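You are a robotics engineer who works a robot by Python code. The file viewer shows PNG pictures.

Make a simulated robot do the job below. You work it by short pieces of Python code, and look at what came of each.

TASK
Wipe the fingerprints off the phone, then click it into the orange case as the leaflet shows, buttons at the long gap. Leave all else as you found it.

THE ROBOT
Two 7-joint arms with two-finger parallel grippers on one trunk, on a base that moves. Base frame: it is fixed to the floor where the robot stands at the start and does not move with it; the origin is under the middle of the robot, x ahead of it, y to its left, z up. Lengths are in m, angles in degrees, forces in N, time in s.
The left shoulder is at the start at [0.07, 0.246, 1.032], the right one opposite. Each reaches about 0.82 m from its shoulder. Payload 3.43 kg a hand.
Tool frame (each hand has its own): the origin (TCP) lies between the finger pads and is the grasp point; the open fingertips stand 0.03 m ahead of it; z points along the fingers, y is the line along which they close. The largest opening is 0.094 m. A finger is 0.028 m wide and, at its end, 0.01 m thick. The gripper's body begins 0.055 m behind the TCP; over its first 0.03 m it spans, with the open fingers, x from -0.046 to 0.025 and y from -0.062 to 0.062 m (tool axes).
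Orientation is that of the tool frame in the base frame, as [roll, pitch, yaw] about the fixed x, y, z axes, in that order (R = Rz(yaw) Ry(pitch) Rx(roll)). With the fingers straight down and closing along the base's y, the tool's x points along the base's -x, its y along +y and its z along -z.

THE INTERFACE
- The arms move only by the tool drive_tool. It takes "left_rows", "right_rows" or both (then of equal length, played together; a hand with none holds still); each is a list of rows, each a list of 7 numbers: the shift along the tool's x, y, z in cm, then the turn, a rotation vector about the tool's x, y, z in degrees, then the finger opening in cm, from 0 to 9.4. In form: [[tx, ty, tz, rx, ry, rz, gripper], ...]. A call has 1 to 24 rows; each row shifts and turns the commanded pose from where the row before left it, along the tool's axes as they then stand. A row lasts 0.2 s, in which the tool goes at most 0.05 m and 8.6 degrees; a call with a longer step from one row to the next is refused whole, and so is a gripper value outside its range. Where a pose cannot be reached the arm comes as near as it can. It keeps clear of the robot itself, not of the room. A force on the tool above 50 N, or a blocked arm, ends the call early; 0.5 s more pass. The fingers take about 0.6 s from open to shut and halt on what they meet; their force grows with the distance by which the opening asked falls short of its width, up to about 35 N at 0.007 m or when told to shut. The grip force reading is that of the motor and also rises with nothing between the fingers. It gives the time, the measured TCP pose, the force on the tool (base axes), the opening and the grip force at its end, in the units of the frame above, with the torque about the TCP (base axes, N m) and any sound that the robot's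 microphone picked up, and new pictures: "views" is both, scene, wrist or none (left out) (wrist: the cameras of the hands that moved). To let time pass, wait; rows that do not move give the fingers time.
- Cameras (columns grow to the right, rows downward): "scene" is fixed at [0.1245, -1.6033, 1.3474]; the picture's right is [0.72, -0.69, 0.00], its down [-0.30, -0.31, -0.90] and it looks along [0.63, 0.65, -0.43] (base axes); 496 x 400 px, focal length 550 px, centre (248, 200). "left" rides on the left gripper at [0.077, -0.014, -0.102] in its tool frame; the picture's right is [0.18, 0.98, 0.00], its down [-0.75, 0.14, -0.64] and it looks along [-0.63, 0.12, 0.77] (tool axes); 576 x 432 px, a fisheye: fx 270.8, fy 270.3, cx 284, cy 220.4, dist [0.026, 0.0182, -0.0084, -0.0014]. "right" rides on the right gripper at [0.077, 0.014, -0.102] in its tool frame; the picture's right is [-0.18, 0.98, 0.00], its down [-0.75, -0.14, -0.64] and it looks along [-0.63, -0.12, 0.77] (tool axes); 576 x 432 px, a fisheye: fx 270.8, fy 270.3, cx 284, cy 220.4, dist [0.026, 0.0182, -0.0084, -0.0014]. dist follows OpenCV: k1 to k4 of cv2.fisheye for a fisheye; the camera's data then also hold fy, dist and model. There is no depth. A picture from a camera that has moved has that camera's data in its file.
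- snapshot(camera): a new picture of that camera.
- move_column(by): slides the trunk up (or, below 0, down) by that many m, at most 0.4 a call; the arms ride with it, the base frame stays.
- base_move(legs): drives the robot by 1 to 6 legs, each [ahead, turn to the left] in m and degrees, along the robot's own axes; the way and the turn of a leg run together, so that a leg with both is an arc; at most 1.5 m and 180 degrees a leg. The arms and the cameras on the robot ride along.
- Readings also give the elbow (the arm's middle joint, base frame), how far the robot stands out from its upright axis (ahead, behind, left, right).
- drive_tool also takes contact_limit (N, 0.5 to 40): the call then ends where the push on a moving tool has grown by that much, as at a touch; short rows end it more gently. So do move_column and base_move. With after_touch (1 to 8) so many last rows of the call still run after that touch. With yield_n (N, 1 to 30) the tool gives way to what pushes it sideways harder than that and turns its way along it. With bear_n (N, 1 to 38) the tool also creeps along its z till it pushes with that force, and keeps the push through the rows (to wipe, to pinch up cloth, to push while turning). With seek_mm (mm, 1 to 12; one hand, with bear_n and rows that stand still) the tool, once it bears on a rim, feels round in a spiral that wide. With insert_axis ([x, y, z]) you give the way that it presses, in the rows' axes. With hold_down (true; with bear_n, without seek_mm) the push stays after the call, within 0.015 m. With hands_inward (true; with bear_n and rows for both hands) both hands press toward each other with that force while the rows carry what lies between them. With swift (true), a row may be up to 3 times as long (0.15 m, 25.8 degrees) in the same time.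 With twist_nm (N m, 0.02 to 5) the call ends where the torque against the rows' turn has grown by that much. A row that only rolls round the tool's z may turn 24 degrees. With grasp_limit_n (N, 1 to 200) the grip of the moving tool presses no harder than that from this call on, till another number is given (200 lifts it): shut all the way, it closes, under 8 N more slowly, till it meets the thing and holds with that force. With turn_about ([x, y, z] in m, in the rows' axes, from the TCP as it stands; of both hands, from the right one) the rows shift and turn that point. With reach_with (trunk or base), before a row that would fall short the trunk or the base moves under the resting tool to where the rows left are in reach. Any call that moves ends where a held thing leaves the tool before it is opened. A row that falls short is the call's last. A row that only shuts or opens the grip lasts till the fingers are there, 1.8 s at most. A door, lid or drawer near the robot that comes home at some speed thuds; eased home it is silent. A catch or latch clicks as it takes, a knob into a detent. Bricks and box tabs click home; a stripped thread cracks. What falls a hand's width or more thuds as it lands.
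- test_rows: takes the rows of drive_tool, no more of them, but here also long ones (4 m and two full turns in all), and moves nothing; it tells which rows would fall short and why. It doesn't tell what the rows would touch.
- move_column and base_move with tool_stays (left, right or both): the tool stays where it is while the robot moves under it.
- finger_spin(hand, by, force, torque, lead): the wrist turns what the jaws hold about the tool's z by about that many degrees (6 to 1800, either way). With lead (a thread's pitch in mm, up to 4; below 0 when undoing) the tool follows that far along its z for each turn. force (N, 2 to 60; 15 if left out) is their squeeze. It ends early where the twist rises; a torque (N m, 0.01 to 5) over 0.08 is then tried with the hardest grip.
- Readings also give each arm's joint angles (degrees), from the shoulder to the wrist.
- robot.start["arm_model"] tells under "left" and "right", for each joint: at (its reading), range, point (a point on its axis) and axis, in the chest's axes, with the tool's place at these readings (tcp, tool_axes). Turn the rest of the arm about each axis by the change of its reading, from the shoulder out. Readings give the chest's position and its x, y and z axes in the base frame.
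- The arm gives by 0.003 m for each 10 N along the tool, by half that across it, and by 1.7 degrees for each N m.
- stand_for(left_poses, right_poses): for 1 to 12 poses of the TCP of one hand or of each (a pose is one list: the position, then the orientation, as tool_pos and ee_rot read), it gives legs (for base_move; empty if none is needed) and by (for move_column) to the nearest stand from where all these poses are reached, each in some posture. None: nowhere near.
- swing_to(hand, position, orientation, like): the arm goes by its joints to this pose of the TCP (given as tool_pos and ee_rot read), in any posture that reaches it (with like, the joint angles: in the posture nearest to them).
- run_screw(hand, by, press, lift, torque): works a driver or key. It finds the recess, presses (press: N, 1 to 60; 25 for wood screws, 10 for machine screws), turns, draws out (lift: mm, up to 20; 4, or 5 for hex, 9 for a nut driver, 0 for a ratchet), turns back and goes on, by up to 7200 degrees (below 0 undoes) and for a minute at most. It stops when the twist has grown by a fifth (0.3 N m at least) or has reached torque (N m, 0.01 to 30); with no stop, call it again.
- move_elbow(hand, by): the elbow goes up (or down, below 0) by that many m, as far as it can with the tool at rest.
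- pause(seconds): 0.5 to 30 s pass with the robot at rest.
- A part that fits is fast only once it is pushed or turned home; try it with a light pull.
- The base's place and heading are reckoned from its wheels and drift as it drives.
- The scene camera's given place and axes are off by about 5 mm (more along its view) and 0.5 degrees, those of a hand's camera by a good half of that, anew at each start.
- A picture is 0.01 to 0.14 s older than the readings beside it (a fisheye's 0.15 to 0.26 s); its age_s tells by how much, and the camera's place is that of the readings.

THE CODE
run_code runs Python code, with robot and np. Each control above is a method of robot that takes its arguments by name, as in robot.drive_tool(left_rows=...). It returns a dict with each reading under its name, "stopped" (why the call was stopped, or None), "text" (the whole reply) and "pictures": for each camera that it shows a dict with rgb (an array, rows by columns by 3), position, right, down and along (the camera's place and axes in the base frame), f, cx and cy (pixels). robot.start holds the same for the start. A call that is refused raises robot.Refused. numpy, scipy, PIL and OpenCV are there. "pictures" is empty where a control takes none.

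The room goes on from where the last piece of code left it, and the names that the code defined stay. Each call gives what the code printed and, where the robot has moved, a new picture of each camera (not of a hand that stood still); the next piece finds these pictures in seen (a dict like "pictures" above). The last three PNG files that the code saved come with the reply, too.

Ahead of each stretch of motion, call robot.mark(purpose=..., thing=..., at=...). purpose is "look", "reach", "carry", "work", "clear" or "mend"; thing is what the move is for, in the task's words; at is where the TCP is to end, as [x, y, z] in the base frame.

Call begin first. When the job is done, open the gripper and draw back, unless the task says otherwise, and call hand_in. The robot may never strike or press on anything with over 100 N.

Request:
begin()

```text
The code runs in /workdir/runs/start0.
time_s: 0.0
left_tool_pos: [0.45, -0.0581, 0.963]
left_ee_rot: [180.0, 0.0, -180.0]
left_force: [0.9, -0.2, 0.2]
left_ft_torque: [0.03, -0.01, 0.0]
left_width: 0.0938
left_grip_force: 0.0
left_joint angles: [126.2, 5.1, 69.5, 84.7, 99.2, 95.5, -139.4]
left_elbow: [0.3095, 0.243, 1.1941]
right_tool_pos: [0.186, -0.5957, 1.0103]
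right_ee_rot: [-179.9, 0.1, 180.0]
right_force: [0.4, 0.4, -0.9]
right_ft_torque: [-0.01, 0.02, 0.05]
right_width: 0.0939
right_grip_force: 0.0
right_joint angles: [80.4, 132.8, 121.8, 111.1, -18.3, -142.7, 38.9]
right_elbow: [-0.102, -0.4747, 1.0802]
trunk travel left (down, up): [-0.612, 0.228]
robot x, y, heading: [-0.0012, 0.0002, 0.1]
stands out: [0.51, 0.272, 0.313, 0.657]
chest position: [0.0001, -0.0002, 1.0308]
chest axes: [[1.0, 0.0, -0.0001], [0.0, 1.0, 0.0002], [0.0001, -0.0002, 1.0]]
at 0 s; pictures: scene, right, left
```

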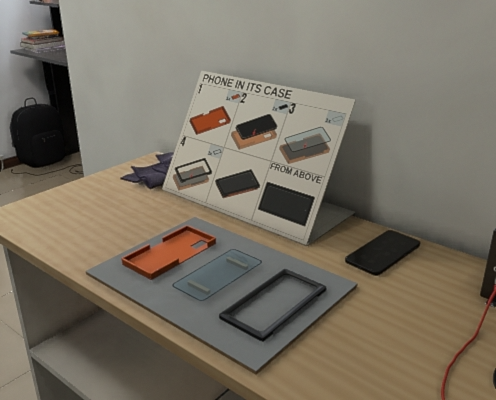

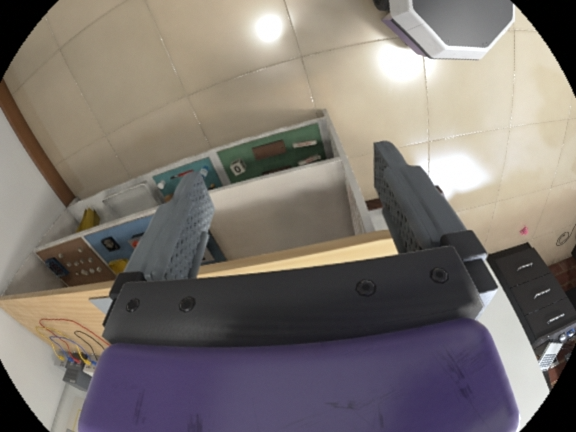

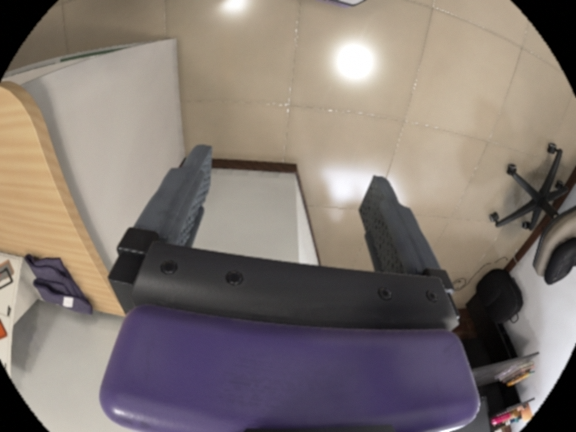

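```python
import cv2, numpy as np
from PIL import Image
s=robot.start
print({k:v for k,v in s.items() if k not in ('pictures','text')})
P=s['pictures']
for k,v in P.items(): print(k,{a:b for a,b in v.items() if a!='rgb'})
def up(rgb,box,sc,name):
    im=Image.fromarray(np.asarray(rgb).astype(np.uint8)).crop(box)
    im=im.resize((int(im.width*sc),int(im.height*sc)),Image.BICUBIC); im.save(name)
ims=[robot.snapshot(camera='scene') for i in range(8)]
print(ims[0].keys())
```

```text
{'stopped': None, 'time_s': 0.0, 'left_tool_pos': [0.45, -0.0581, 0.963], 'left_ee_rot': [180.0, 0.0, -180.0], 'left_force': [0.9, -0.2, 0.2], 'left_ft_torque': [0.03, -0.01, 0.0], 'left_width': 0.0938, 'left_grip_force': 0.0, 'left_joint angles': [126.2, 5.1, 69.5, 84.7, 99.2, 95.5, -139.4], 'left_elbow': [0.3095, 0.243, 1.1941], 'right_tool_pos': [0.186, -0.5957, 1.0103], 'right_ee_rot': [-179.9, 0.1, 180.0], 'right_force': [0.4, 0.4, -0.9], 'right_ft_torque': [-0.01, 0.02, 0.05], 'right_width': 0.0939, 'right_grip_force': 0.0, 'right_joint angles': [80.4, 132.8, 121.8, 111.1, -18.3, -142.7, 38.9], 'right_elbow': [-0.102, -0.4747, 1.0802], 'trunk travel left (down, up)': [-0.612, 0.228], 'robot x, y, heading': [-0.0012, 0.0002, 0.1], 'stands out': [0.51, 0.272, 0.313, 0.657], 'chest position': [0.0001, -0.0002, 1.0308], 'chest axes': [[1.0, 0.0, -0.0001], [0.0, 1.0, 0.0002], [0.0001, -0.0002, 1.0]], 'arm_model': {'left': {'at': [126.18, 5.14, 69.48, 84.71, 99.22, 95.45, -139.42], 'range': [[-66.0, 170.0], [-23.0, 147.0], [-147.0, 147.0], [2.0, 144.0], [-164.0, 164.0], [-164.0, 164.0], [-172.0, 172.0]], 'point': [[0.0699, 0.1773, 0.0], [0.0699, 0.2465, 0.0], [0.1397, 0.2543, 0.0511], [0.3108, 0.2449, 0.1634], [0.371, 0.1515, 0.1623], [0.4501, -0.0578, 0.1219], [0.4502, -0.0579, 0.0669]], 'axis':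 [[0.0, -1.0, 0.0002], [-0.5904, 0.0002, 0.8071], [-0.8039, -0.0898, -0.588], [0.5276, 0.3489, -0.7745], [-0.3477, 0.9206, 0.1779], [0.5618, 0.6588, 0.5004], [-0.0012, 0.0007, 1.0]], 'slides': [False, False, False, False, False, False, False], 'tcp': [0.4503, -0.058, -0.0681], 'tool_axes': [[-1.0, -0.0014, -0.0012], [-0.0014, 1.0, -0.0007], [0.0012, -0.0007, -1.0]]}, 'right': {'at': [80.42, 132.78, 121.82, 111.08, -18.31, -142.71, 38.9], 'range': [[-66.0, 170.0], [-23.0, 147.0], [-147.0, 147.0], [2.0, 144.0], [-164.0, 164.0], [-164.0, 164.0], [-172.0, 172.0]], 'point': [[0.0699, -0.1768, 0.0001], [0.0699, -0.246, 0.0001], [0.0117, -0.3098, 0.01], [-0.1032, -0.4756, 0.0452], [-0.0182, -0.5315, 0.09], [0.1857, -0.5939, 0.1691], [0.1857, -0.594, 0.1141]], 'axis': [[0.0, -1.0, 0.0002], [-0.1664, -0.0002, -0.9861], [-0.6698, -0.7339, 0.1132], [-0.2402, 0.3583, 0.9022], [0.8965, -0.2745, 0.3477], [0.5446, -0.6746, -0.4983], [0.0008, -0.0021, -1.0]], 'slides': [False, False, False, False, False, False, False], 'tcp': [0.1858, -0.5943, -0.0209], 'tool_axes': [[-1.0, -0.0007, -0.0008], [-0.0007, 1.0, -0.0021], [0.0008, -0.0021, -1.0]]}}}
scene {'position': array([ 0.1245, -1.6033,  1.3474]), 'right': array([ 0.7209, -0.693 ,  0.    ]), 'down': array([-0.2971, -0.3091, -0.9034]), 'along': array([ 0.6261,  0.6513, -0.4287]), 'f': 549.5, 'cx': 248.0, 'cy': 200.0, 'age_s': 0.038}
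right {'position': array([ 0.107 , -0.5807,  1.1128]), 'right': array([ 1.843e-01,  9.828e-01, -6.000e-04]), 'down': array([ 0.7536, -0.1409,  0.6421]), 'along': array([ 0.631 , -0.1188, -0.7666]), 'f': 270.8, 'cx': 284.0, 'cy': 220.4, 'fy': 270.3, 'dist': array([ 0.026 ,  0.0182, -0.0084, -0.0014]), 'model': 'fisheye', 'age_s': 0.213}
left {'position': array([ 0.3732, -0.0731,  1.0655]), 'right': array([-0.1851,  0.9827, -0.002 ]), 'down': array([0.7524, 0.143 , 0.643 ]), 'along': array([ 0.6322,  0.1175, -0.7658]), 'f': 270.8, 'cx': 284.0, 'cy': 220.4, 'fy': 270.3, 'dist': array([ 0.026 ,  0.0182, -0.0084, -0.0014]), 'model': 'fisheye', 'age_s': 0.22}
dict_keys(['stopped', 'text', 'taken', 'pictures'])
at 0 s; pictures: none, as the robot has not moved
```

```python
def avg(cam,n=8):
    ims=[robot.snapshot(camera=cam)['pictures'][cam] for i in range(n)]
    d=dict(ims[-1]); d['rgb']=np.mean([np.asarray(i['rgb'],float) for i in ims],0); return d
S0=avg('scene',12)
up(S0['rgb'],(150,60,370,250),5,'a.png')
up(S0['rgb'],(80,205,370,380),4,'b.png')
up(S0['rgb'],(330,210,440,290),8,'c.png')
```

```text
at 0 s; pictures: a.png, b.png, c.png
```

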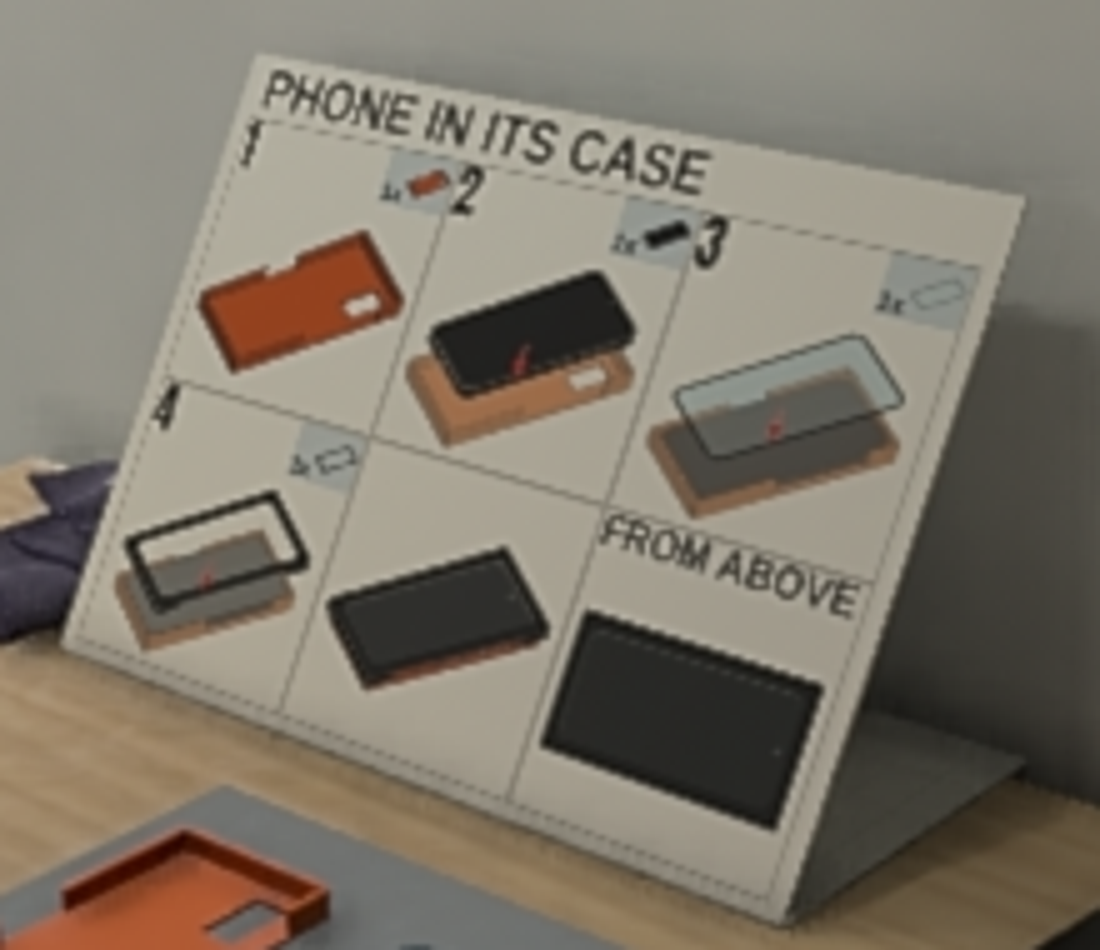

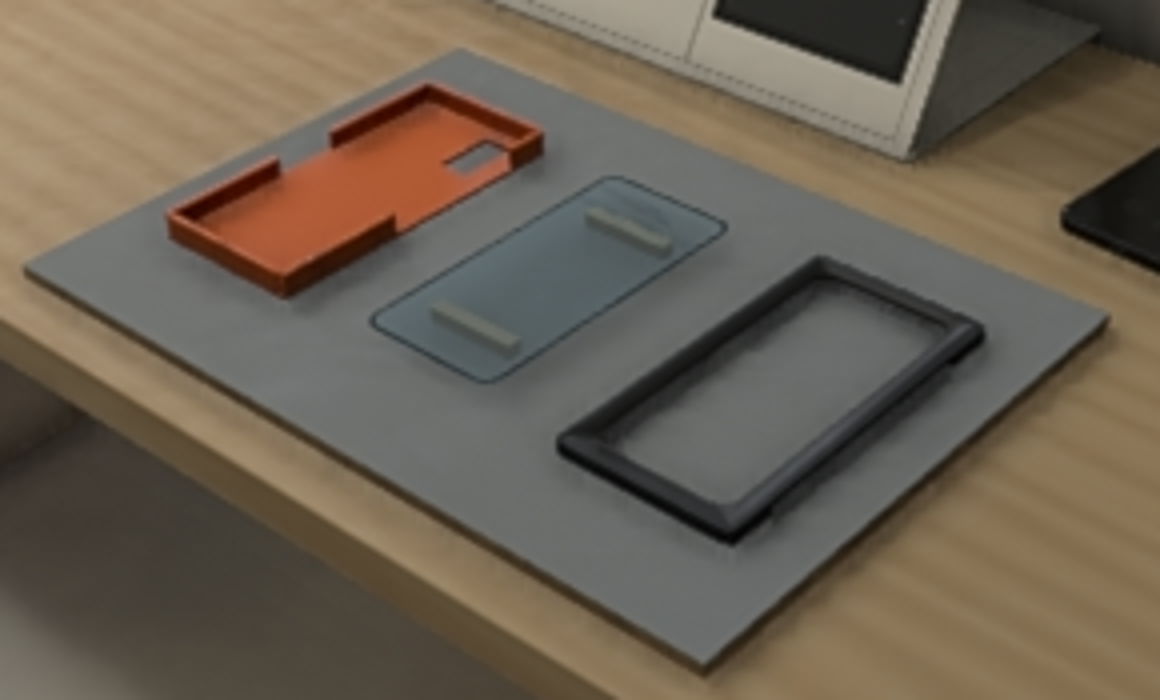

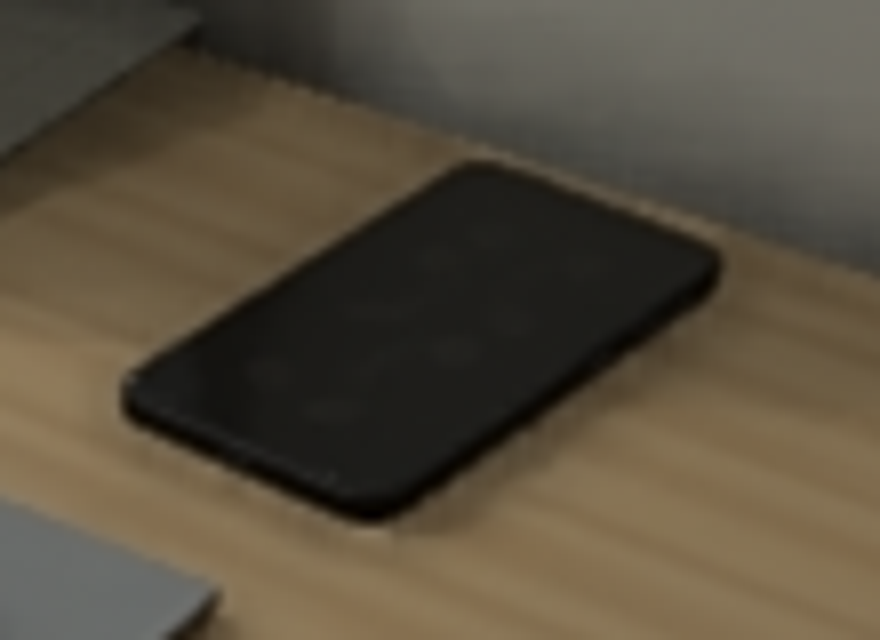

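```python
L0=avg('left',8); R0=avg('right',8)
up(L0['rgb'],(0,230,130,380),7,'a.png')
up(R0['rgb'],(0,250,160,420),6,'b.png')
up(S0['rgb'],(100,135,200,205),10,'c.png')
```

```text
at 0 s; pictures: a.png, b.png, c.png
```

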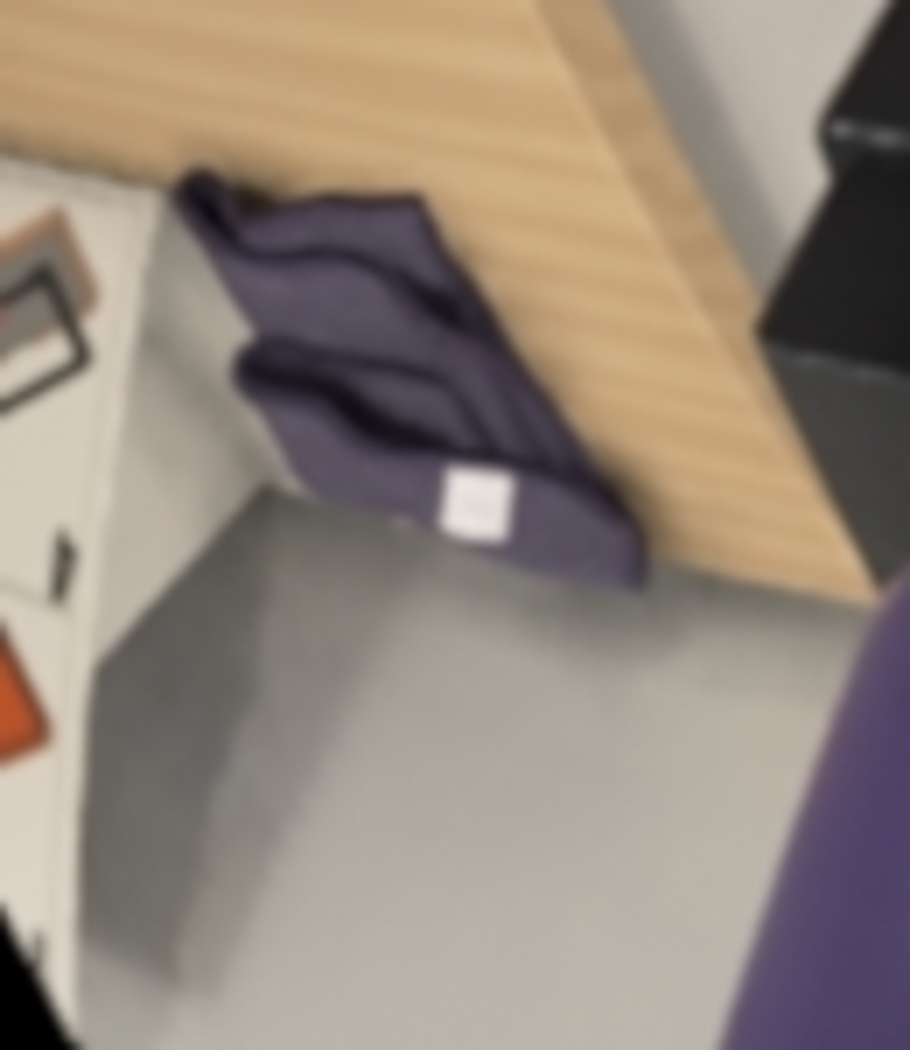

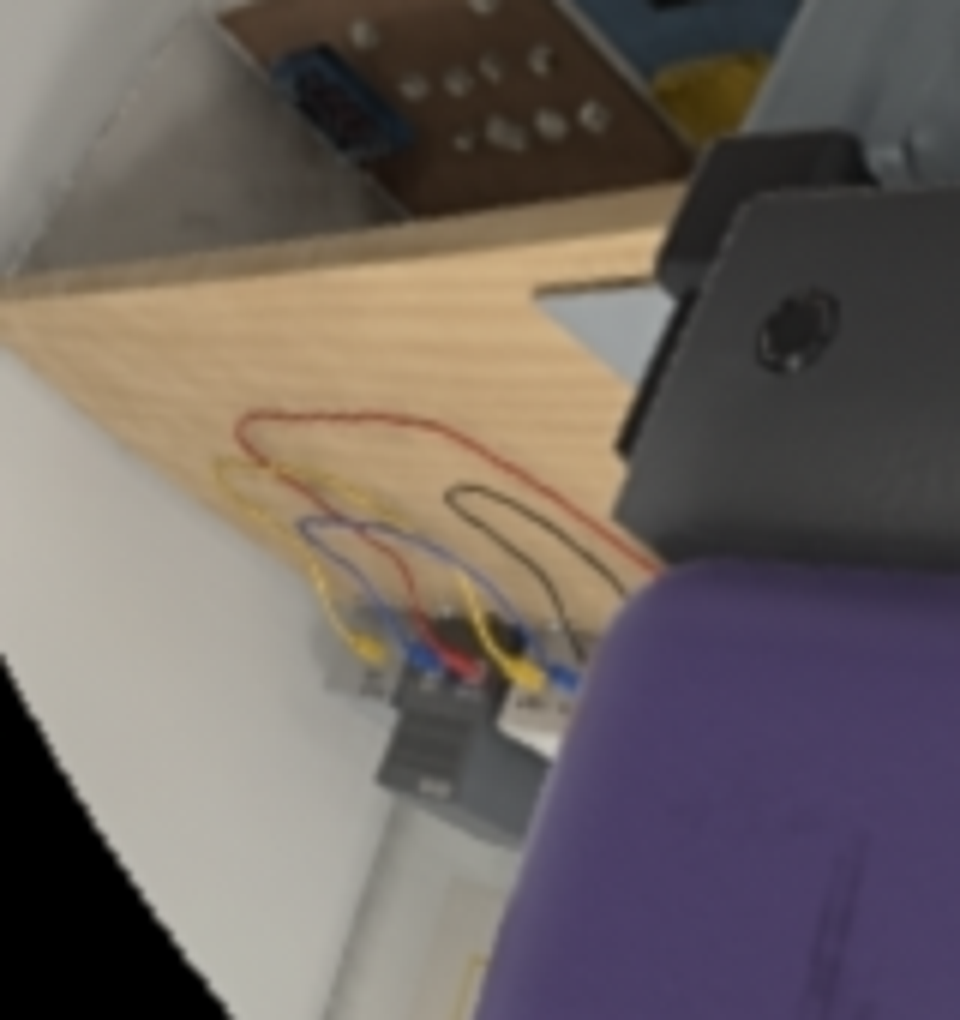

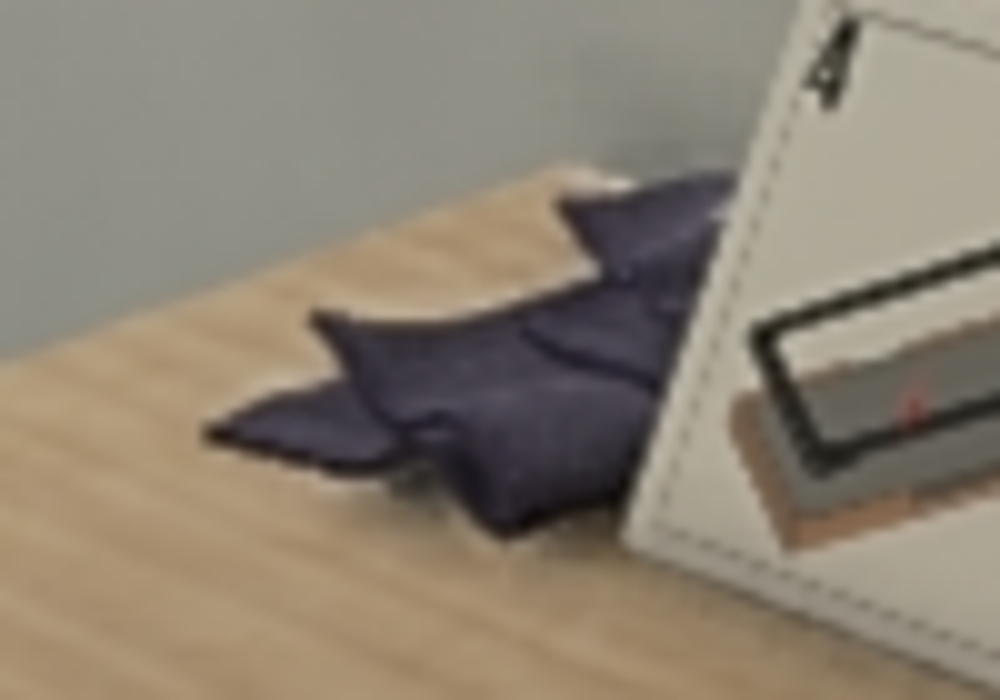

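```python
from scipy.spatial.transform import Rotation as Rot
def ray(c,u,v):
    if c.get('model')=='fisheye':
        K=np.array([[c['f'],0,c['cx']],[0,c['fy'],c['cy']],[0,0,1.]])
        x=(u-c['cx'])/c['f']; y=(v-c['cy'])/c['fy']; td=np.hypot(x,y); k=c['dist']; t=td
        for i in range(30):
            t=t-(t*(1+k[0]*t**2+k[1]*t**4+k[2]*t**6+k[3]*t**8)-td)/(1+3*k[0]*t**2+5*k[1]*t**4+7*k[2]*t**6+9*k[3]*t**8)
        d=np.array([x/max(td,1e-9)*np.sin(t),y/max(td,1e-9)*np.sin(t),np.cos(t)])
    else:
        d=np.array([(u-c['cx'])/c['f'],(v-c['cy'])/c['f'],1.])
    w=d[0]*np.array(c['right'])+d[1]*np.array(c['down'])+d[2]*np.array(c['along'])
    return np.array(c['position'],float),w/np.linalg.norm(w)
def proj(c,p):
    q=np.asarray(p,float)-np.array(c['position']); x=q@np.array(c['right']); y=q@np.array(c['down']); z=q@np.array(c['along'])
    if c.get('model')=='fisheye':
        r=np.hypot(x,y); t=np.arctan2(r,z); k=c['dist']; td=t*(1+k[0]*t**2+k[1]*t**4+k[2]*t**6+k[3]*t**8)
        return np.stack([c['cx']+c['f']*td*x/np.maximum(r,1e-9),c['cy']+c['fy']*td*y/np.maximum(r,1e-9)],-1)
    return np.stack([c['cx']+c['f']*x/z,c['cy']+c['f']*y/z],-1)
def onz(c,u,v,z):
    o,d=ray(c,u,v); return o+d*(z-o[2])/d[2]
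def tri(obs):
    A=np.zeros((3,3)); b=np.zeros(3); rs=[ray(*o) for o in obs]
    for o,d in rs:
        M=np.eye(3)-np.outer(d,d); A+=M; b+=M@o
    p=np.linalg.solve(A,b)
    return p,[float(np.linalg.norm(np.cross(p-o,d))) for o,d in rs]
np.set_printoptions(precision=4,suppress=True)
def px(box,sc,x,y): return box[0]+x/sc-0.5,box[1]+y/sc-0.5
print('leaflet corner',tri([(S0,*px((100,135),10,622,548)),(L0,*px((0,230),7,165,190))]))
print('cloth corner',tri([(S0,*px((100,135),10,203,437)),(L0,*px((0,230),7,420,198))]))
print('table corner',tri([(S0,*px((100,135),10,565,163)),(L0,*px((0,230),7,878,605))]))
print('mat corner',tri([(S0,*px((80,205),4,704,665)),(R0,*px((0,250),6,532,296))]))
```

```text
leaflet corner (array([ 0.8131, -0.5828,  0.7963]), [0.004165744409361278, 0.004165744409361275])
cloth corner (array([ 0.7788, -0.4503,  0.7956]), [0.003500081382343615, 0.003500081382343632])
table corner (array([ 0.9638, -0.3469,  0.7943]), [0.0037153666953198706, 0.0037153666953199387])
mat corner (array([ 0.5374, -1.1868,  0.803 ]), [0.0034388892537154277, 0.0034388892537154827])
at 0 s; pictures: none, as the robot has not moved
```

```python
def ortho(c,z,xr,yr,res,name=None,grid=0.05,gamma=1.0,gain=1.0):
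    # picture: up = +x, left = +y
    xs=np.arange(xr[1],xr[0],-res); ys=np.arange(yr[1],yr[0],-res)
    X,Y=np.meshgrid(xs,ys,indexing='ij'); Pp=np.stack([X,Y,np.full_like(X,z)],-1)
    uv=proj(c,Pp).astype(np.float32)
    im=cv2.remap(np.asarray(c['rgb'],np.float32),uv[...,0],uv[...,1],cv2.INTER_CUBIC)
    im=(np.clip(gain*im/255,0,1)**gamma*255).astype(np.uint8).copy()
    if grid:
        ov=im.copy()
        for x in np.arange(np.ceil(xr[0]/grid)*grid,xr[1],grid):
            r=int(round((xr[1]-x)/res)); cv2.line(ov,(0,r),(im.shape[1],r),(0,255,255),1); 
        for y in np.arange(np.ceil(yr[0]/grid)*grid,yr[1],grid):
            r=int(round((yr[1]-y)/res)); cv2.line(ov,(r,0),(r,im.shape[0]),(0,255,255),1)
        im=cv2.addWeighted(im,0.75,ov,0.25,0)
        for x in np.arange(np.ceil(xr[0]/grid)*grid,xr[1],grid):
            r=int(round((xr[1]-x)/res)); cv2.putText(im,'%.2f'%x,(2,r-2),0,0.4,(255,255,0),1)
        for y in np.arange(np.ceil(yr[0]/grid)*grid,yr[1],grid):
            r=int(round((yr[1]-y)/res)); cv2.putText(im,'%.2f'%y,(r+2,12),0,0.4,(255,255,0),1)
    if name: Image.fromarray(im).save(name)
    return im
ortho(S0,0.797,(0.4,1.1),(-1.45,-0.3),0.001,'a.png')
for n,b,sc,pts,z in [('mat',(80,205),4,[(25,268),(460,48),(1110,317),(704,665)],0.8),
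   ('case',(80,205),4,[(167,212),(428,84),(544,130),(285,277)],0.812),
   ('frame',(80,205),4,[(555,440),(820,255),(986,324),(733,535)],0.81),
   ('phone',(330,210),8,[(110,385),(472,152),(735,252),(375,505)],0.805),
   ('leaf',(150,60),5,[(62,650),(787,922),(1025,765)],0.797)]:
    q=np.array([onz(S0,*px(b,sc,*p),z) for p in pts]); print(n,q,q.mean(0),np.linalg.norm(q-np.roll(q,1,0),axis=1))
```

```text
mat [[ 0.4999 -0.7859  0.8   ]
 [ 0.7814 -0.7513  0.8   ]
 [ 0.8241 -1.1522  0.8   ]
 [ 0.544  -1.1822  0.8   ]] [ 0.6623 -0.9679  0.8   ] [0.3987 0.2836 0.4032 0.2817]
case [[ 0.5632 -0.8064  0.812 ]
 [ 0.7293 -0.7904  0.812 ]
 [ 0.7408 -0.8689  0.812 ]
 [ 0.571  -0.8902  0.812 ]] [ 0.6511 -0.839   0.812 ] [0.0842 0.1669 0.0793 0.1711]
frame [[ 0.582  -1.0594  0.81  ]
 [ 0.7575 -1.0401  0.81  ]
 [ 0.7685 -1.1267  0.81  ]
 [ 0.592  -1.1487  0.81  ]] [ 0.675  -1.0937  0.81  ] [0.0899 0.1766 0.0873 0.1778]
phone [[ 0.8705 -1.0865  0.805 ]
 [ 1.0313 -1.0808  0.805 ]
 [ 1.0335 -1.1555  0.805 ]
 [ 0.8719 -1.1594  0.805 ]] [ 0.9518 -1.1206  0.805 ] [0.073  0.1609 0.0747 0.1616]
leaf [[ 0.8186 -0.5789  0.797 ]
 [ 0.8713 -0.9964  0.797 ]
 [ 1.0545 -0.9785  0.797 ]] [ 0.9148 -0.8513  0.797 ] [0.4641 0.4208 0.184 ]
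at 0 s; pictures: a.png
```

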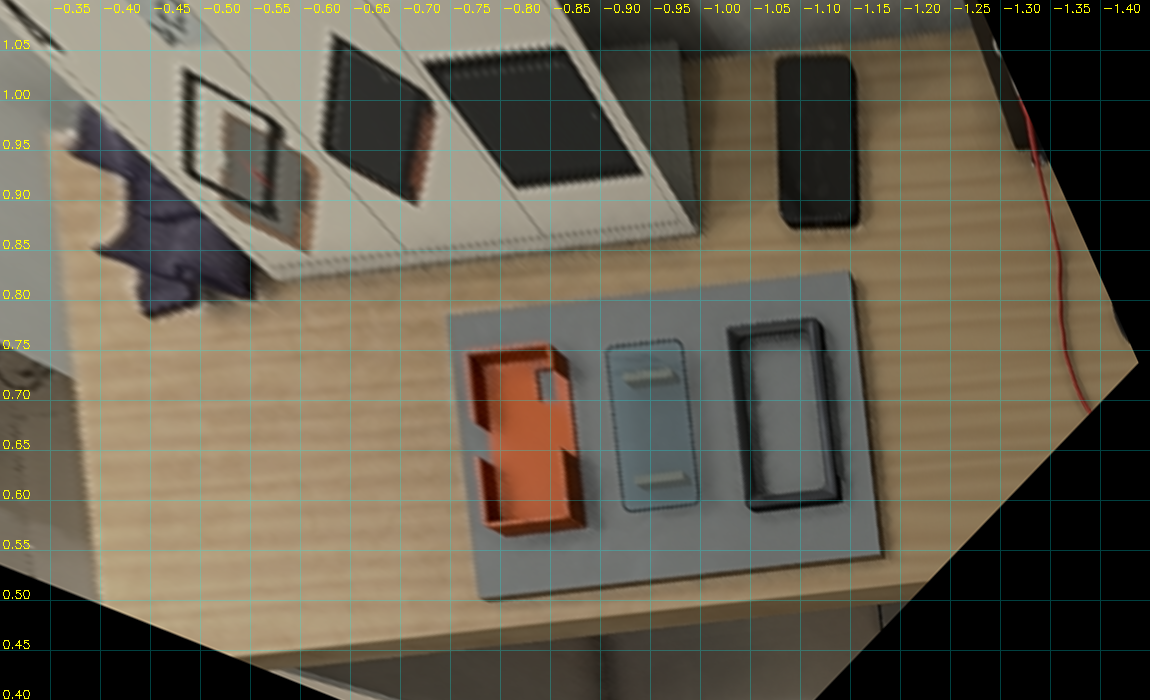

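```python
up(R0['rgb'],(0,0,576,432),2,'a.png')
up(L0['rgb'],(0,0,576,432),2,'b.png')
ortho(R0,0.0,(-0.6,1.0),(-2.2,0.4),0.0025,'c.png',grid=0.2)
```

```text
at 0 s; pictures: a.png, b.png, c.png
```

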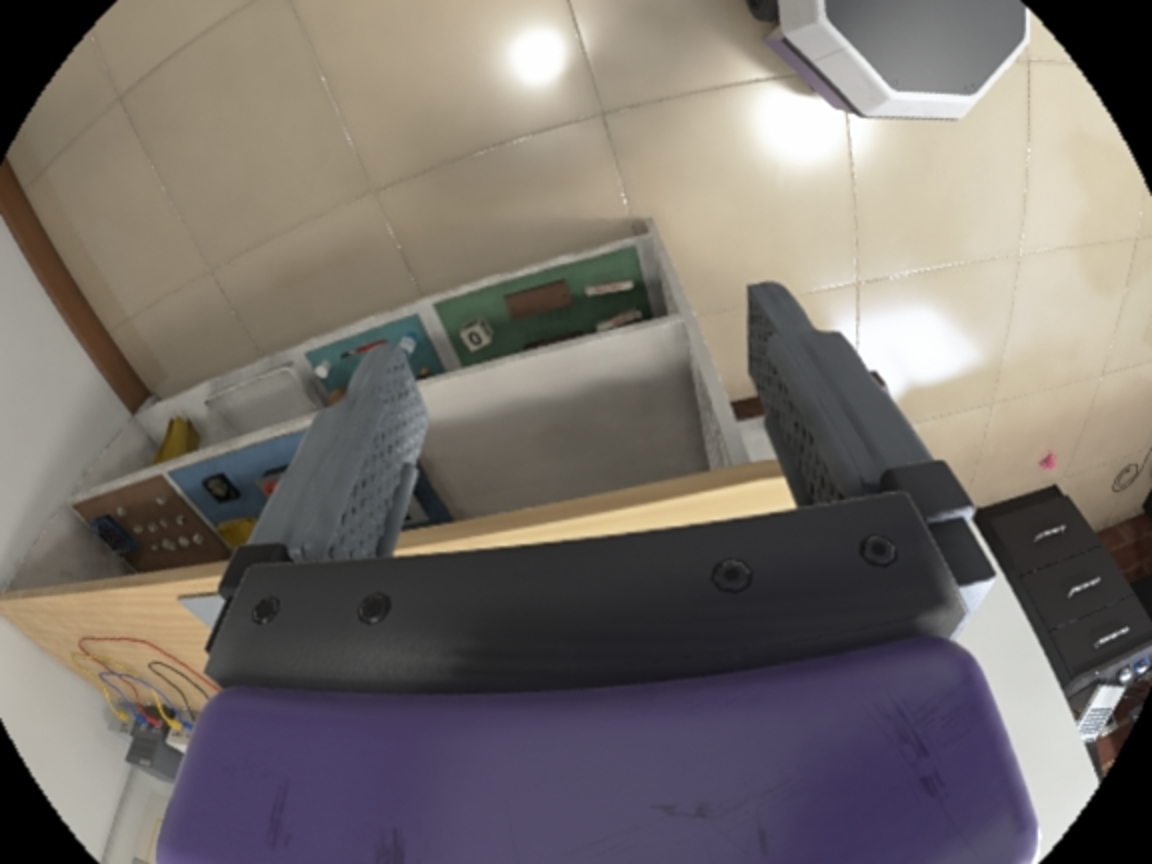

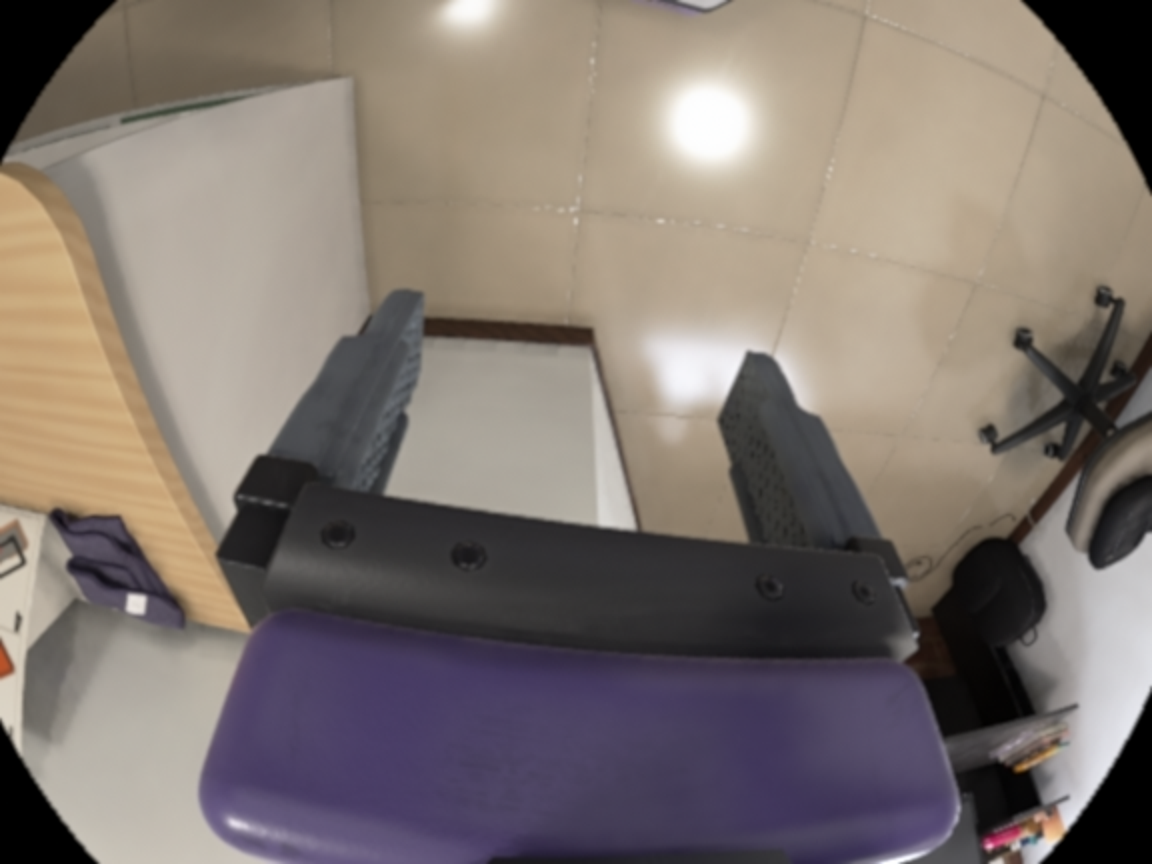

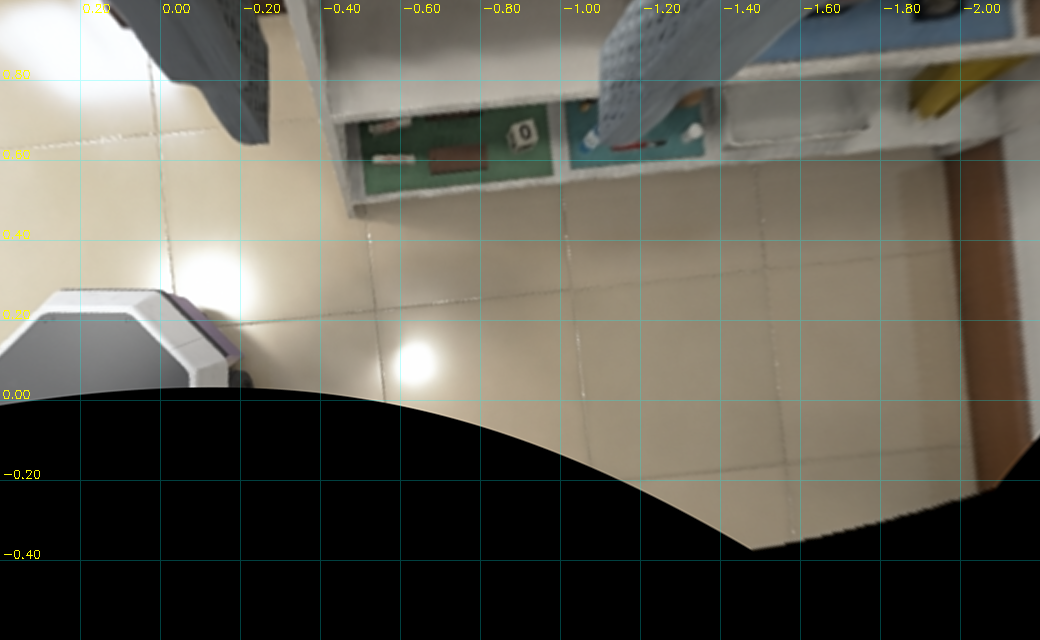

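```python
S0=avg('scene',60)
def enh(c,z,xr,yr,res,lo,hi,name,grid=0.02):
    d=dict(c); d['rgb']=np.clip((np.asarray(c['rgb'],float)-lo)/(hi-lo),0,1)*255
    return ortho(d,z,xr,yr,res,name,grid)
enh(S0,0.805,(0.85,1.07),(-1.2,-1.04),0.00025,15,50,'a.png')
d=np.clip((S0['rgb']-5)/55,0,1)*255
up(d,(335,220,430,285),10,'b.png')
AM=robot.start['arm_model']
def fk(h,q,full=False):
    m=AM[h]; R=np.eye(3); t=np.zeros(3); pts=[];axs=[]
    for i in range(7):
        a=np.array(m['axis'][i]);a=a/np.linalg.norm(a); p=np.array(m['point'][i])
        pts.append(R@p+t); axs.append(R@a)
        Ri=Rot.from_rotvec(a*np.radians(q[i]-m['at'][i])).as_matrix()
        t=R@(p-Ri@p)+t; R=R@Ri
    P_=R@np.array(m['tcp'])+t; Rt=R@np.array(m['tool_axes']).T
    return (P_,Rt,np.array(pts),np.array(axs)) if full else (P_,Rt)
for p in [(257,55),(1025,197)]:
    o,dd=ray(S0,*px((150,60),5,*p)); print([ (o+dd*(z-o[2])/dd[2]) for z in (1.02,1.05,1.08)])
print(robot.snapshot(camera='scene')['text'])
```

```text
[array([ 1.0869, -0.4145,  1.02  ]), array([ 0.9987, -0.5235,  1.05  ]), array([ 0.9105, -0.6324,  1.08  ])]
[array([ 1.1479, -0.8875,  1.02  ]), array([ 1.0541, -0.9531,  1.05  ]), array([ 0.9603, -1.0187,  1.08  ])]
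taken
at 0 s; pictures: a.png, b.png
```

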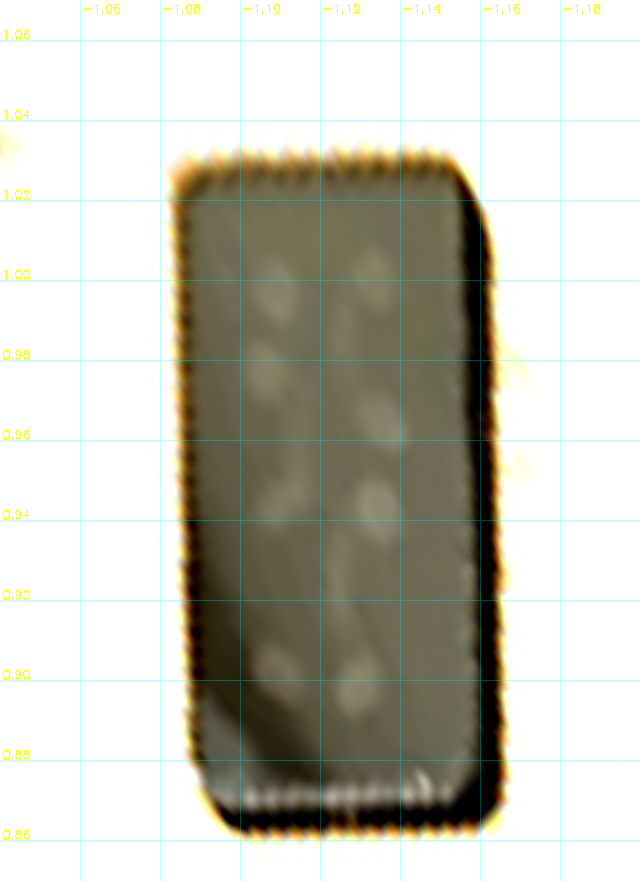

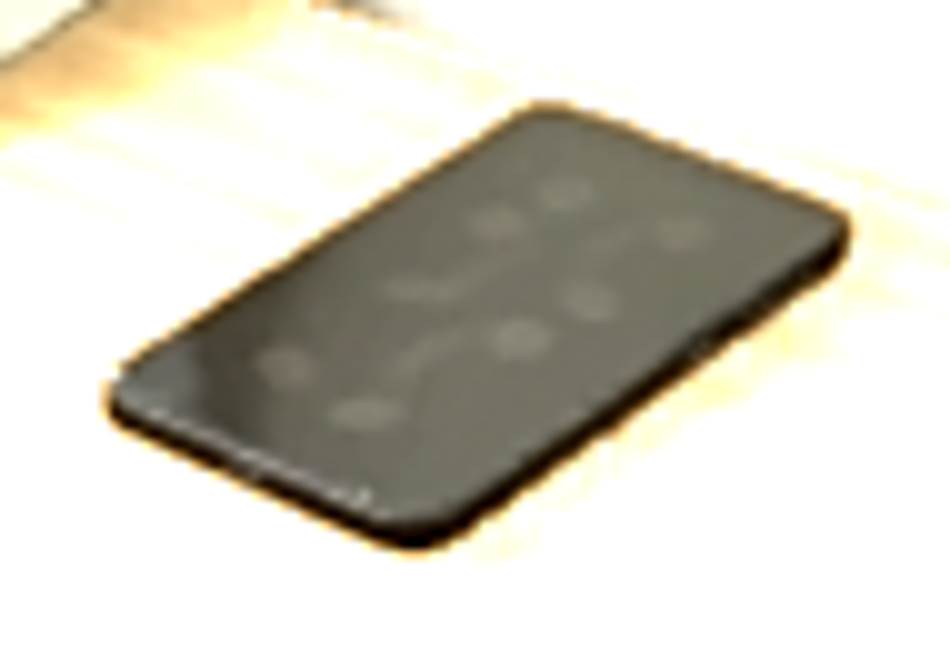

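```python
from scipy.spatial.transform import Slerp
ST=dict(robot.start)
def upd(r):
    for k,v in r.items():
        if k not in('pictures',): ST[k]=v
    return r
def pose(h): return np.array(ST[h+'_tool_pos'],float),Rot.from_euler('xyz',ST[h+'_ee_rot'],degrees=True).as_matrix()
def Rz(a): return Rot.from_euler('z',a,degrees=True).as_matrix()
def ori(yaw,tilt=0,side=0):
    return Rz(yaw)@Rot.from_euler('y',-tilt,degrees=True).as_matrix()@Rot.from_euler('x',180+side,degrees=True).as_matrix()
GR={'left':9.4,'right':9.4}
def path(h,wps,v=0.04,w=8.0,n=None,start=None,smooth=0):
    p0,R0=start if start is not None else pose(h); g0=GR[h]
    Ps=[p0];Rs=[R0];Gs=[g0];T=[0]
    for wp in wps:
        p=np.array(wp[0],float); R=wp[1] if len(wp)>1 and wp[1] is not None else Rs[-1]; g=wp[2] if len(wp)>2 and wp[2] is not None else Gs[-1]
        vv=wp[3] if len(wp)>3 else v
        k=max(np.linalg.norm(p-Ps[-1])/vv,np.degrees(Rot.from_matrix(Rs[-1].T@R).magnitude())/w,1e-3)
        k=max(1,int(np.ceil(k-1e-6))) if not smooth and n is None else k
        Ps.append(p);Rs.append(R);Gs.append(g);T.append(T[-1]+k)
    N=n or int(np.ceil(T[-1]-1e-6)); ts=np.linspace(0,T[-1],N+1); Ps=np.array(Ps)
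    pp=np.stack([np.interp(ts,T,Ps[:,i]) for i in range(3)],1); rr=Slerp(T,Rot.from_matrix(Rs))(np.clip(ts,0,T[-1])).as_matrix(); gg=np.interp(ts,T,Gs)
    for i in range(smooth): pp[1:-1]=0.25*pp[:-2]+0.5*pp[1:-1]+0.25*pp[2:]
    rows=[]
    for i in range(N):
        rows.append([float(x) for x in np.r_[rr[i].T@(pp[i+1]-pp[i])*100,np.degrees(Rot.from_matrix(rr[i].T@rr[i+1]).as_rotvec()),gg[i+1]]])
    return rows
def show(r,hs):
    print('t',r.get('time_s'),'stopped',r['stopped'],{k:v for k,v in r.items() if 'sound' in k or 'heard' in k})
    for h in hs: print(h,{k[len(h)+1:]:v for k,v in r.items() if k.startswith(h+'_')})
def drive(left=None,right=None,**kw):
    a={}
    if left is not None: a['left_rows']=left
    if right is not None: a['right_rows']=right
    r=upd(robot.drive_tool(**a,**kw))
    if left is not None: GR['left']=left[-1][6]
    if right is not None: GR['right']=right[-1][6]
    print(r['text']); return r
TH=6.4
def T2B(u,v,z): return Rz(TH)@np.array([u,v,z])
def B2T(p): return Rz(-TH)@np.asarray(p,float)
for mid in (-90,90):
    rows=path('right',[((0.33,-0.46,1.0),ori(mid,5)),((0.44,-0.27,0.98),ori(0,20))],w=8.4,smooth=2)
    print(mid,len(rows),robot.test_rows(right_rows=rows)['text'])
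```

```text
-90 22 every row is in reach
90 22 right hand would fall short: row 14, 15, 16, 17, 18, 19, 20, 21, 22 (row 14: joint 3, 7 at its end (1 is at the shoulder); short by 0.011 m and 4.0 degrees; another posture of the arm reaches the last pose; with reach_with the robot looks for a place from which the rows are in reach)
at 0 s; pictures: scene
```

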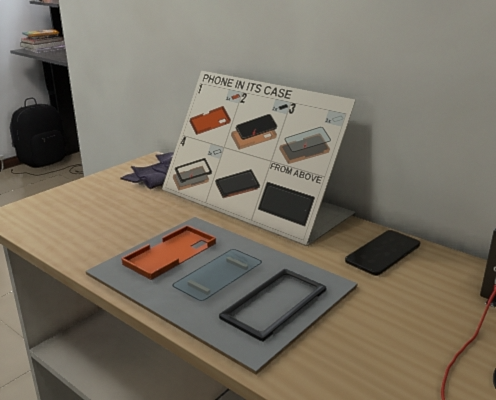

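```python
def longrows(h,wps,start=None):
    p0,R0=start if start is not None else pose(h); rows=[]
    for p,R in wps:
        p=np.array(p,float); rows.append([float(x) for x in np.r_[R0.T@(p-p0)*100,np.degrees(Rot.from_matrix(R0.T@R).as_rotvec()),GR[h]]]); p0,R0=p,R
    return rows
def lean(R,az,ang):
    # lean the hand's body toward azimuth az by ang
    a=np.radians(az); return Rot.from_rotvec(np.radians(ang)*np.array([-np.sin(a),np.cos(a),0])).as_matrix()@R
Rw=[((0.33,-0.46,1.0),ori(-90,5)),((0.44,-0.27,0.98),ori(0,20)),((0.63,-0.285,0.83),ori(-5,45)),((0.5,-0.2,0.9),ori(10,45)),((0.40,0.18,0.83),ori(60,45)),((0.40,0.18,0.83),ori(60,45)),((0.40,0.18,0.83),ori(60,45)),((0.44,0.25,0.83),ori(60,0)),((0.443,0.024,0.83),ori(0,0)),((0.443,-0.23,0.83),ori(0,0))]
Lw=[((0.5,0.15,0.96),ori(180,0)),((0.6,0.3,0.96),ori(180,-10)),((0.69,0.336,0.83),ori(180,-20)),((0.6,0.336,1.0),ori(180,-10)),((0.5,0.33,0.95),lean(ori(150,0),60,20)),((0.415,0.21,0.835),lean(ori(150,0),60,20)),((0.47,0.3,0.835),lean(ori(150,0),60,20)),((0.69,0.336,0.83),ori(180,-20)),((0.69,0.336,0.83),ori(180,-20)),((0.69,0.336,0.83),ori(180,-20))]
print(robot.test_rows(left_rows=longrows('left',Lw),right_rows=longrows('right',Rw))['text'])
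```

```text
left hand would fall short: row 2, 3, 4, 5, 6, 7, 8, 9, 10 (row 2: joint 7 at its end (1 is at the shoulder); short by 0.058 m and 3.0 degrees; another posture of the arm reaches the last pose; with reach_with the robot looks for a place from which the rows are in reach)
right hand would fall short: row 8, 9 (row 8: joint 2 at its end (1 is at the shoulder); short by 0.014 m and 8.0 degrees; another posture of the arm reaches the last pose; with reach_with the robot looks for a place from which the rows are in reach)
at 0 s; pictures: scene
```

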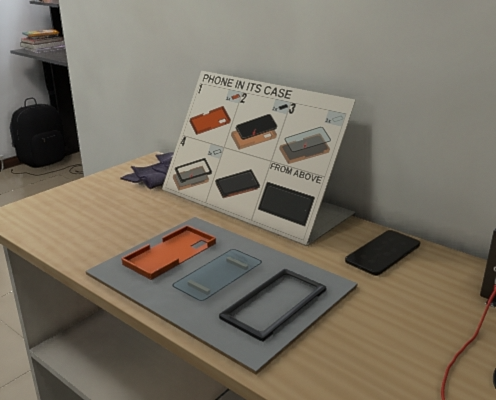

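```python
Rw=[((0.33,-0.48,1.0),ori(-90,5)),((0.44,-0.33,0.98),ori(0,20)),((0.63,-0.375,0.83),ori(-5,45)),((0.5,-0.29,0.9),ori(10,45)),((0.40,0.09,0.83),ori(60,45)),((0.40,0.09,0.83),ori(60,45)),((0.40,0.09,0.83),ori(60,45)),((0.44,0.16,0.83),ori(60,0)),((0.443,-0.066,0.83),ori(0,0)),((0.443,-0.32,0.83),ori(0,0))]
for yw in (60,-30):
  Lw=[((0.5,0.1,0.96),ori(120,0)),((0.6,0.22,0.96),lean(ori(90,0),180,10)),((0.69,0.246,0.83),lean(ori(90,0),180,15)),((0.6,0.246,1.0),lean(ori(90,0),180,10)),((0.5,0.24,0.95),lean(ori(yw,0),60,20)),((0.415,0.12,0.835),lean(ori(yw,0),60,20)),((0.47,0.21,0.835),lean(ori(yw,0),60,20))]+[((0.69,0.246,0.83),lean(ori(90,0),180,15))]*3
  print(robot.test_rows(left_rows=longrows('left',Lw),right_rows=longrows('right',Rw))['text'])
```

```text
left hand would fall short: row 1, 2, 3, 4, 5, 6, 7, 8, 9, 10 (row 1: joint 7 at its end (1 is at the shoulder); short by 0.088 m and 32.0 degrees; another posture of the arm reaches the last pose; with reach_with the robot looks for a place from which the rows are in reach)
right hand would fall short: row 8, 9 (row 8: the arm would meet the other arm; short by 0.038 m and 22.0 degrees; another posture of the arm reaches the last pose; with reach_with the robot looks for a place from which the rows are in reach)
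left hand would fall short: row 1, 2, 3, 4, 5 (row 1: joint 7 at its end (1 is at the shoulder); short by 0.088 m and 32.0 degrees; another posture of the arm reaches the last pose; with reach_with the robot looks for a place from which the rows are in reach)
at 0 s; pictures: scene
```

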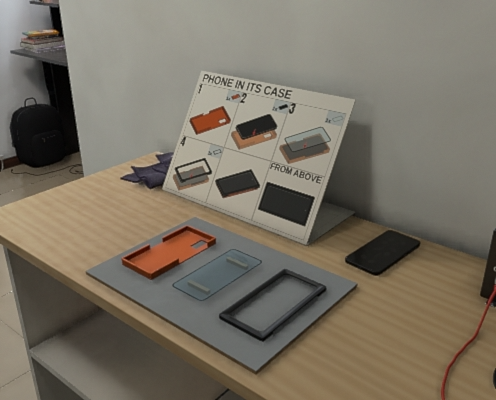

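```python
rows=path('right',[((0.33,-0.49,0.995),ori(-90,8)),((0.42,-0.33,0.97),ori(0,28))],w=8.4,smooth=3)
t=robot.test_rows(right_rows=rows)['text']; print(len(rows),t)
if t.startswith('every'):
    robot.mark(purpose='reach',thing='phone',at=[0.42,-0.33,0.97])
    r=drive(right=rows)
```

```text
22 every row is in reach
time_s: 5.0
left_tool_pos: [0.45, -0.0583, 0.9629]
left_ee_rot: [180.0, 0.0, -180.0]
left_force: [0.3, 0.2, -0.7]
left_ft_torque: [0.0, -0.02, -0.01]
left_width: 0.0938
left_grip_force: 0.1
left_joint angles: [126.1, 5.1, 69.5, 84.7, 99.2, 95.4, -139.4]
left_elbow: [0.3095, 0.2458, 1.1944]
right_tool_pos: [0.4202, -0.3279, 0.9701]
right_ee_rot: [179.7, -27.9, 0.0]
right_force: [-0.2, 0.7, 0.8]
right_ft_torque: [-0.04, 0.0, 0.05]
right_width: 0.0939
right_grip_force: 0.2
right_joint angles: [108.2, 92.0, 93.7, 135.9, -61.9, -103.5, -103.5]
right_elbow: [0.0869, -0.5376, 1.0393]
right joints allow a turn about the tool's z of: [270.0, -60.0]
trunk travel left (down, up): [-0.612, 0.228]
robot x, y, heading: [-0.0012, 0.0002, 0.1]
stands out: [0.51, 0.272, 0.313, 0.604]
chest position: [-0.0, -0.0002, 1.031]
chest axes: [[1.0, 0.0, 0.0], [0.0, 1.0, 0.0002], [0.0, -0.0002, 1.0]]
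at 5 s; pictures: scene, right
```

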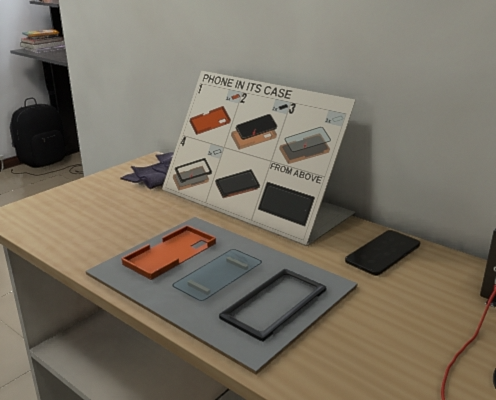

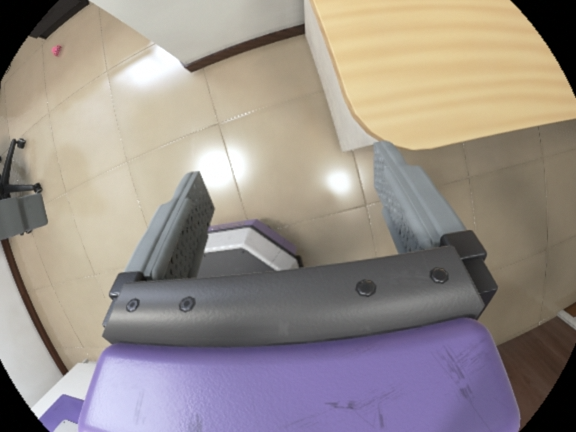

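```python
R1=avg('right',6)
ortho(R1,0.0,(-2.5,1.0),(-2.6,1.5),0.004,'a.png',grid=0.5)
for p in [(570,315),(540,345),(510,368)]: print(onz(R1,*p,0))
for p in [(420,149),(500,137),(570,122)]: print(B2T(onz(R1,*p,0.795)))
print(B2T(onz(R1,343,151,0)))
up(R1['rgb'],(430,280,576,432),5,'b.png')
```

```text
[-0.7091 -2.0064  0.    ]
[-0.8627 -1.7448  0.    ]
[-0.9692 -1.5045  0.    ]
[ 0.3824 -0.5203  0.795 ]
[ 0.3753 -0.6394  0.795 ]
[ 0.3762 -0.7973  0.795 ]
[ 0.4054 -0.5431  0.    ]
at 5 s; pictures: a.png, b.png
```

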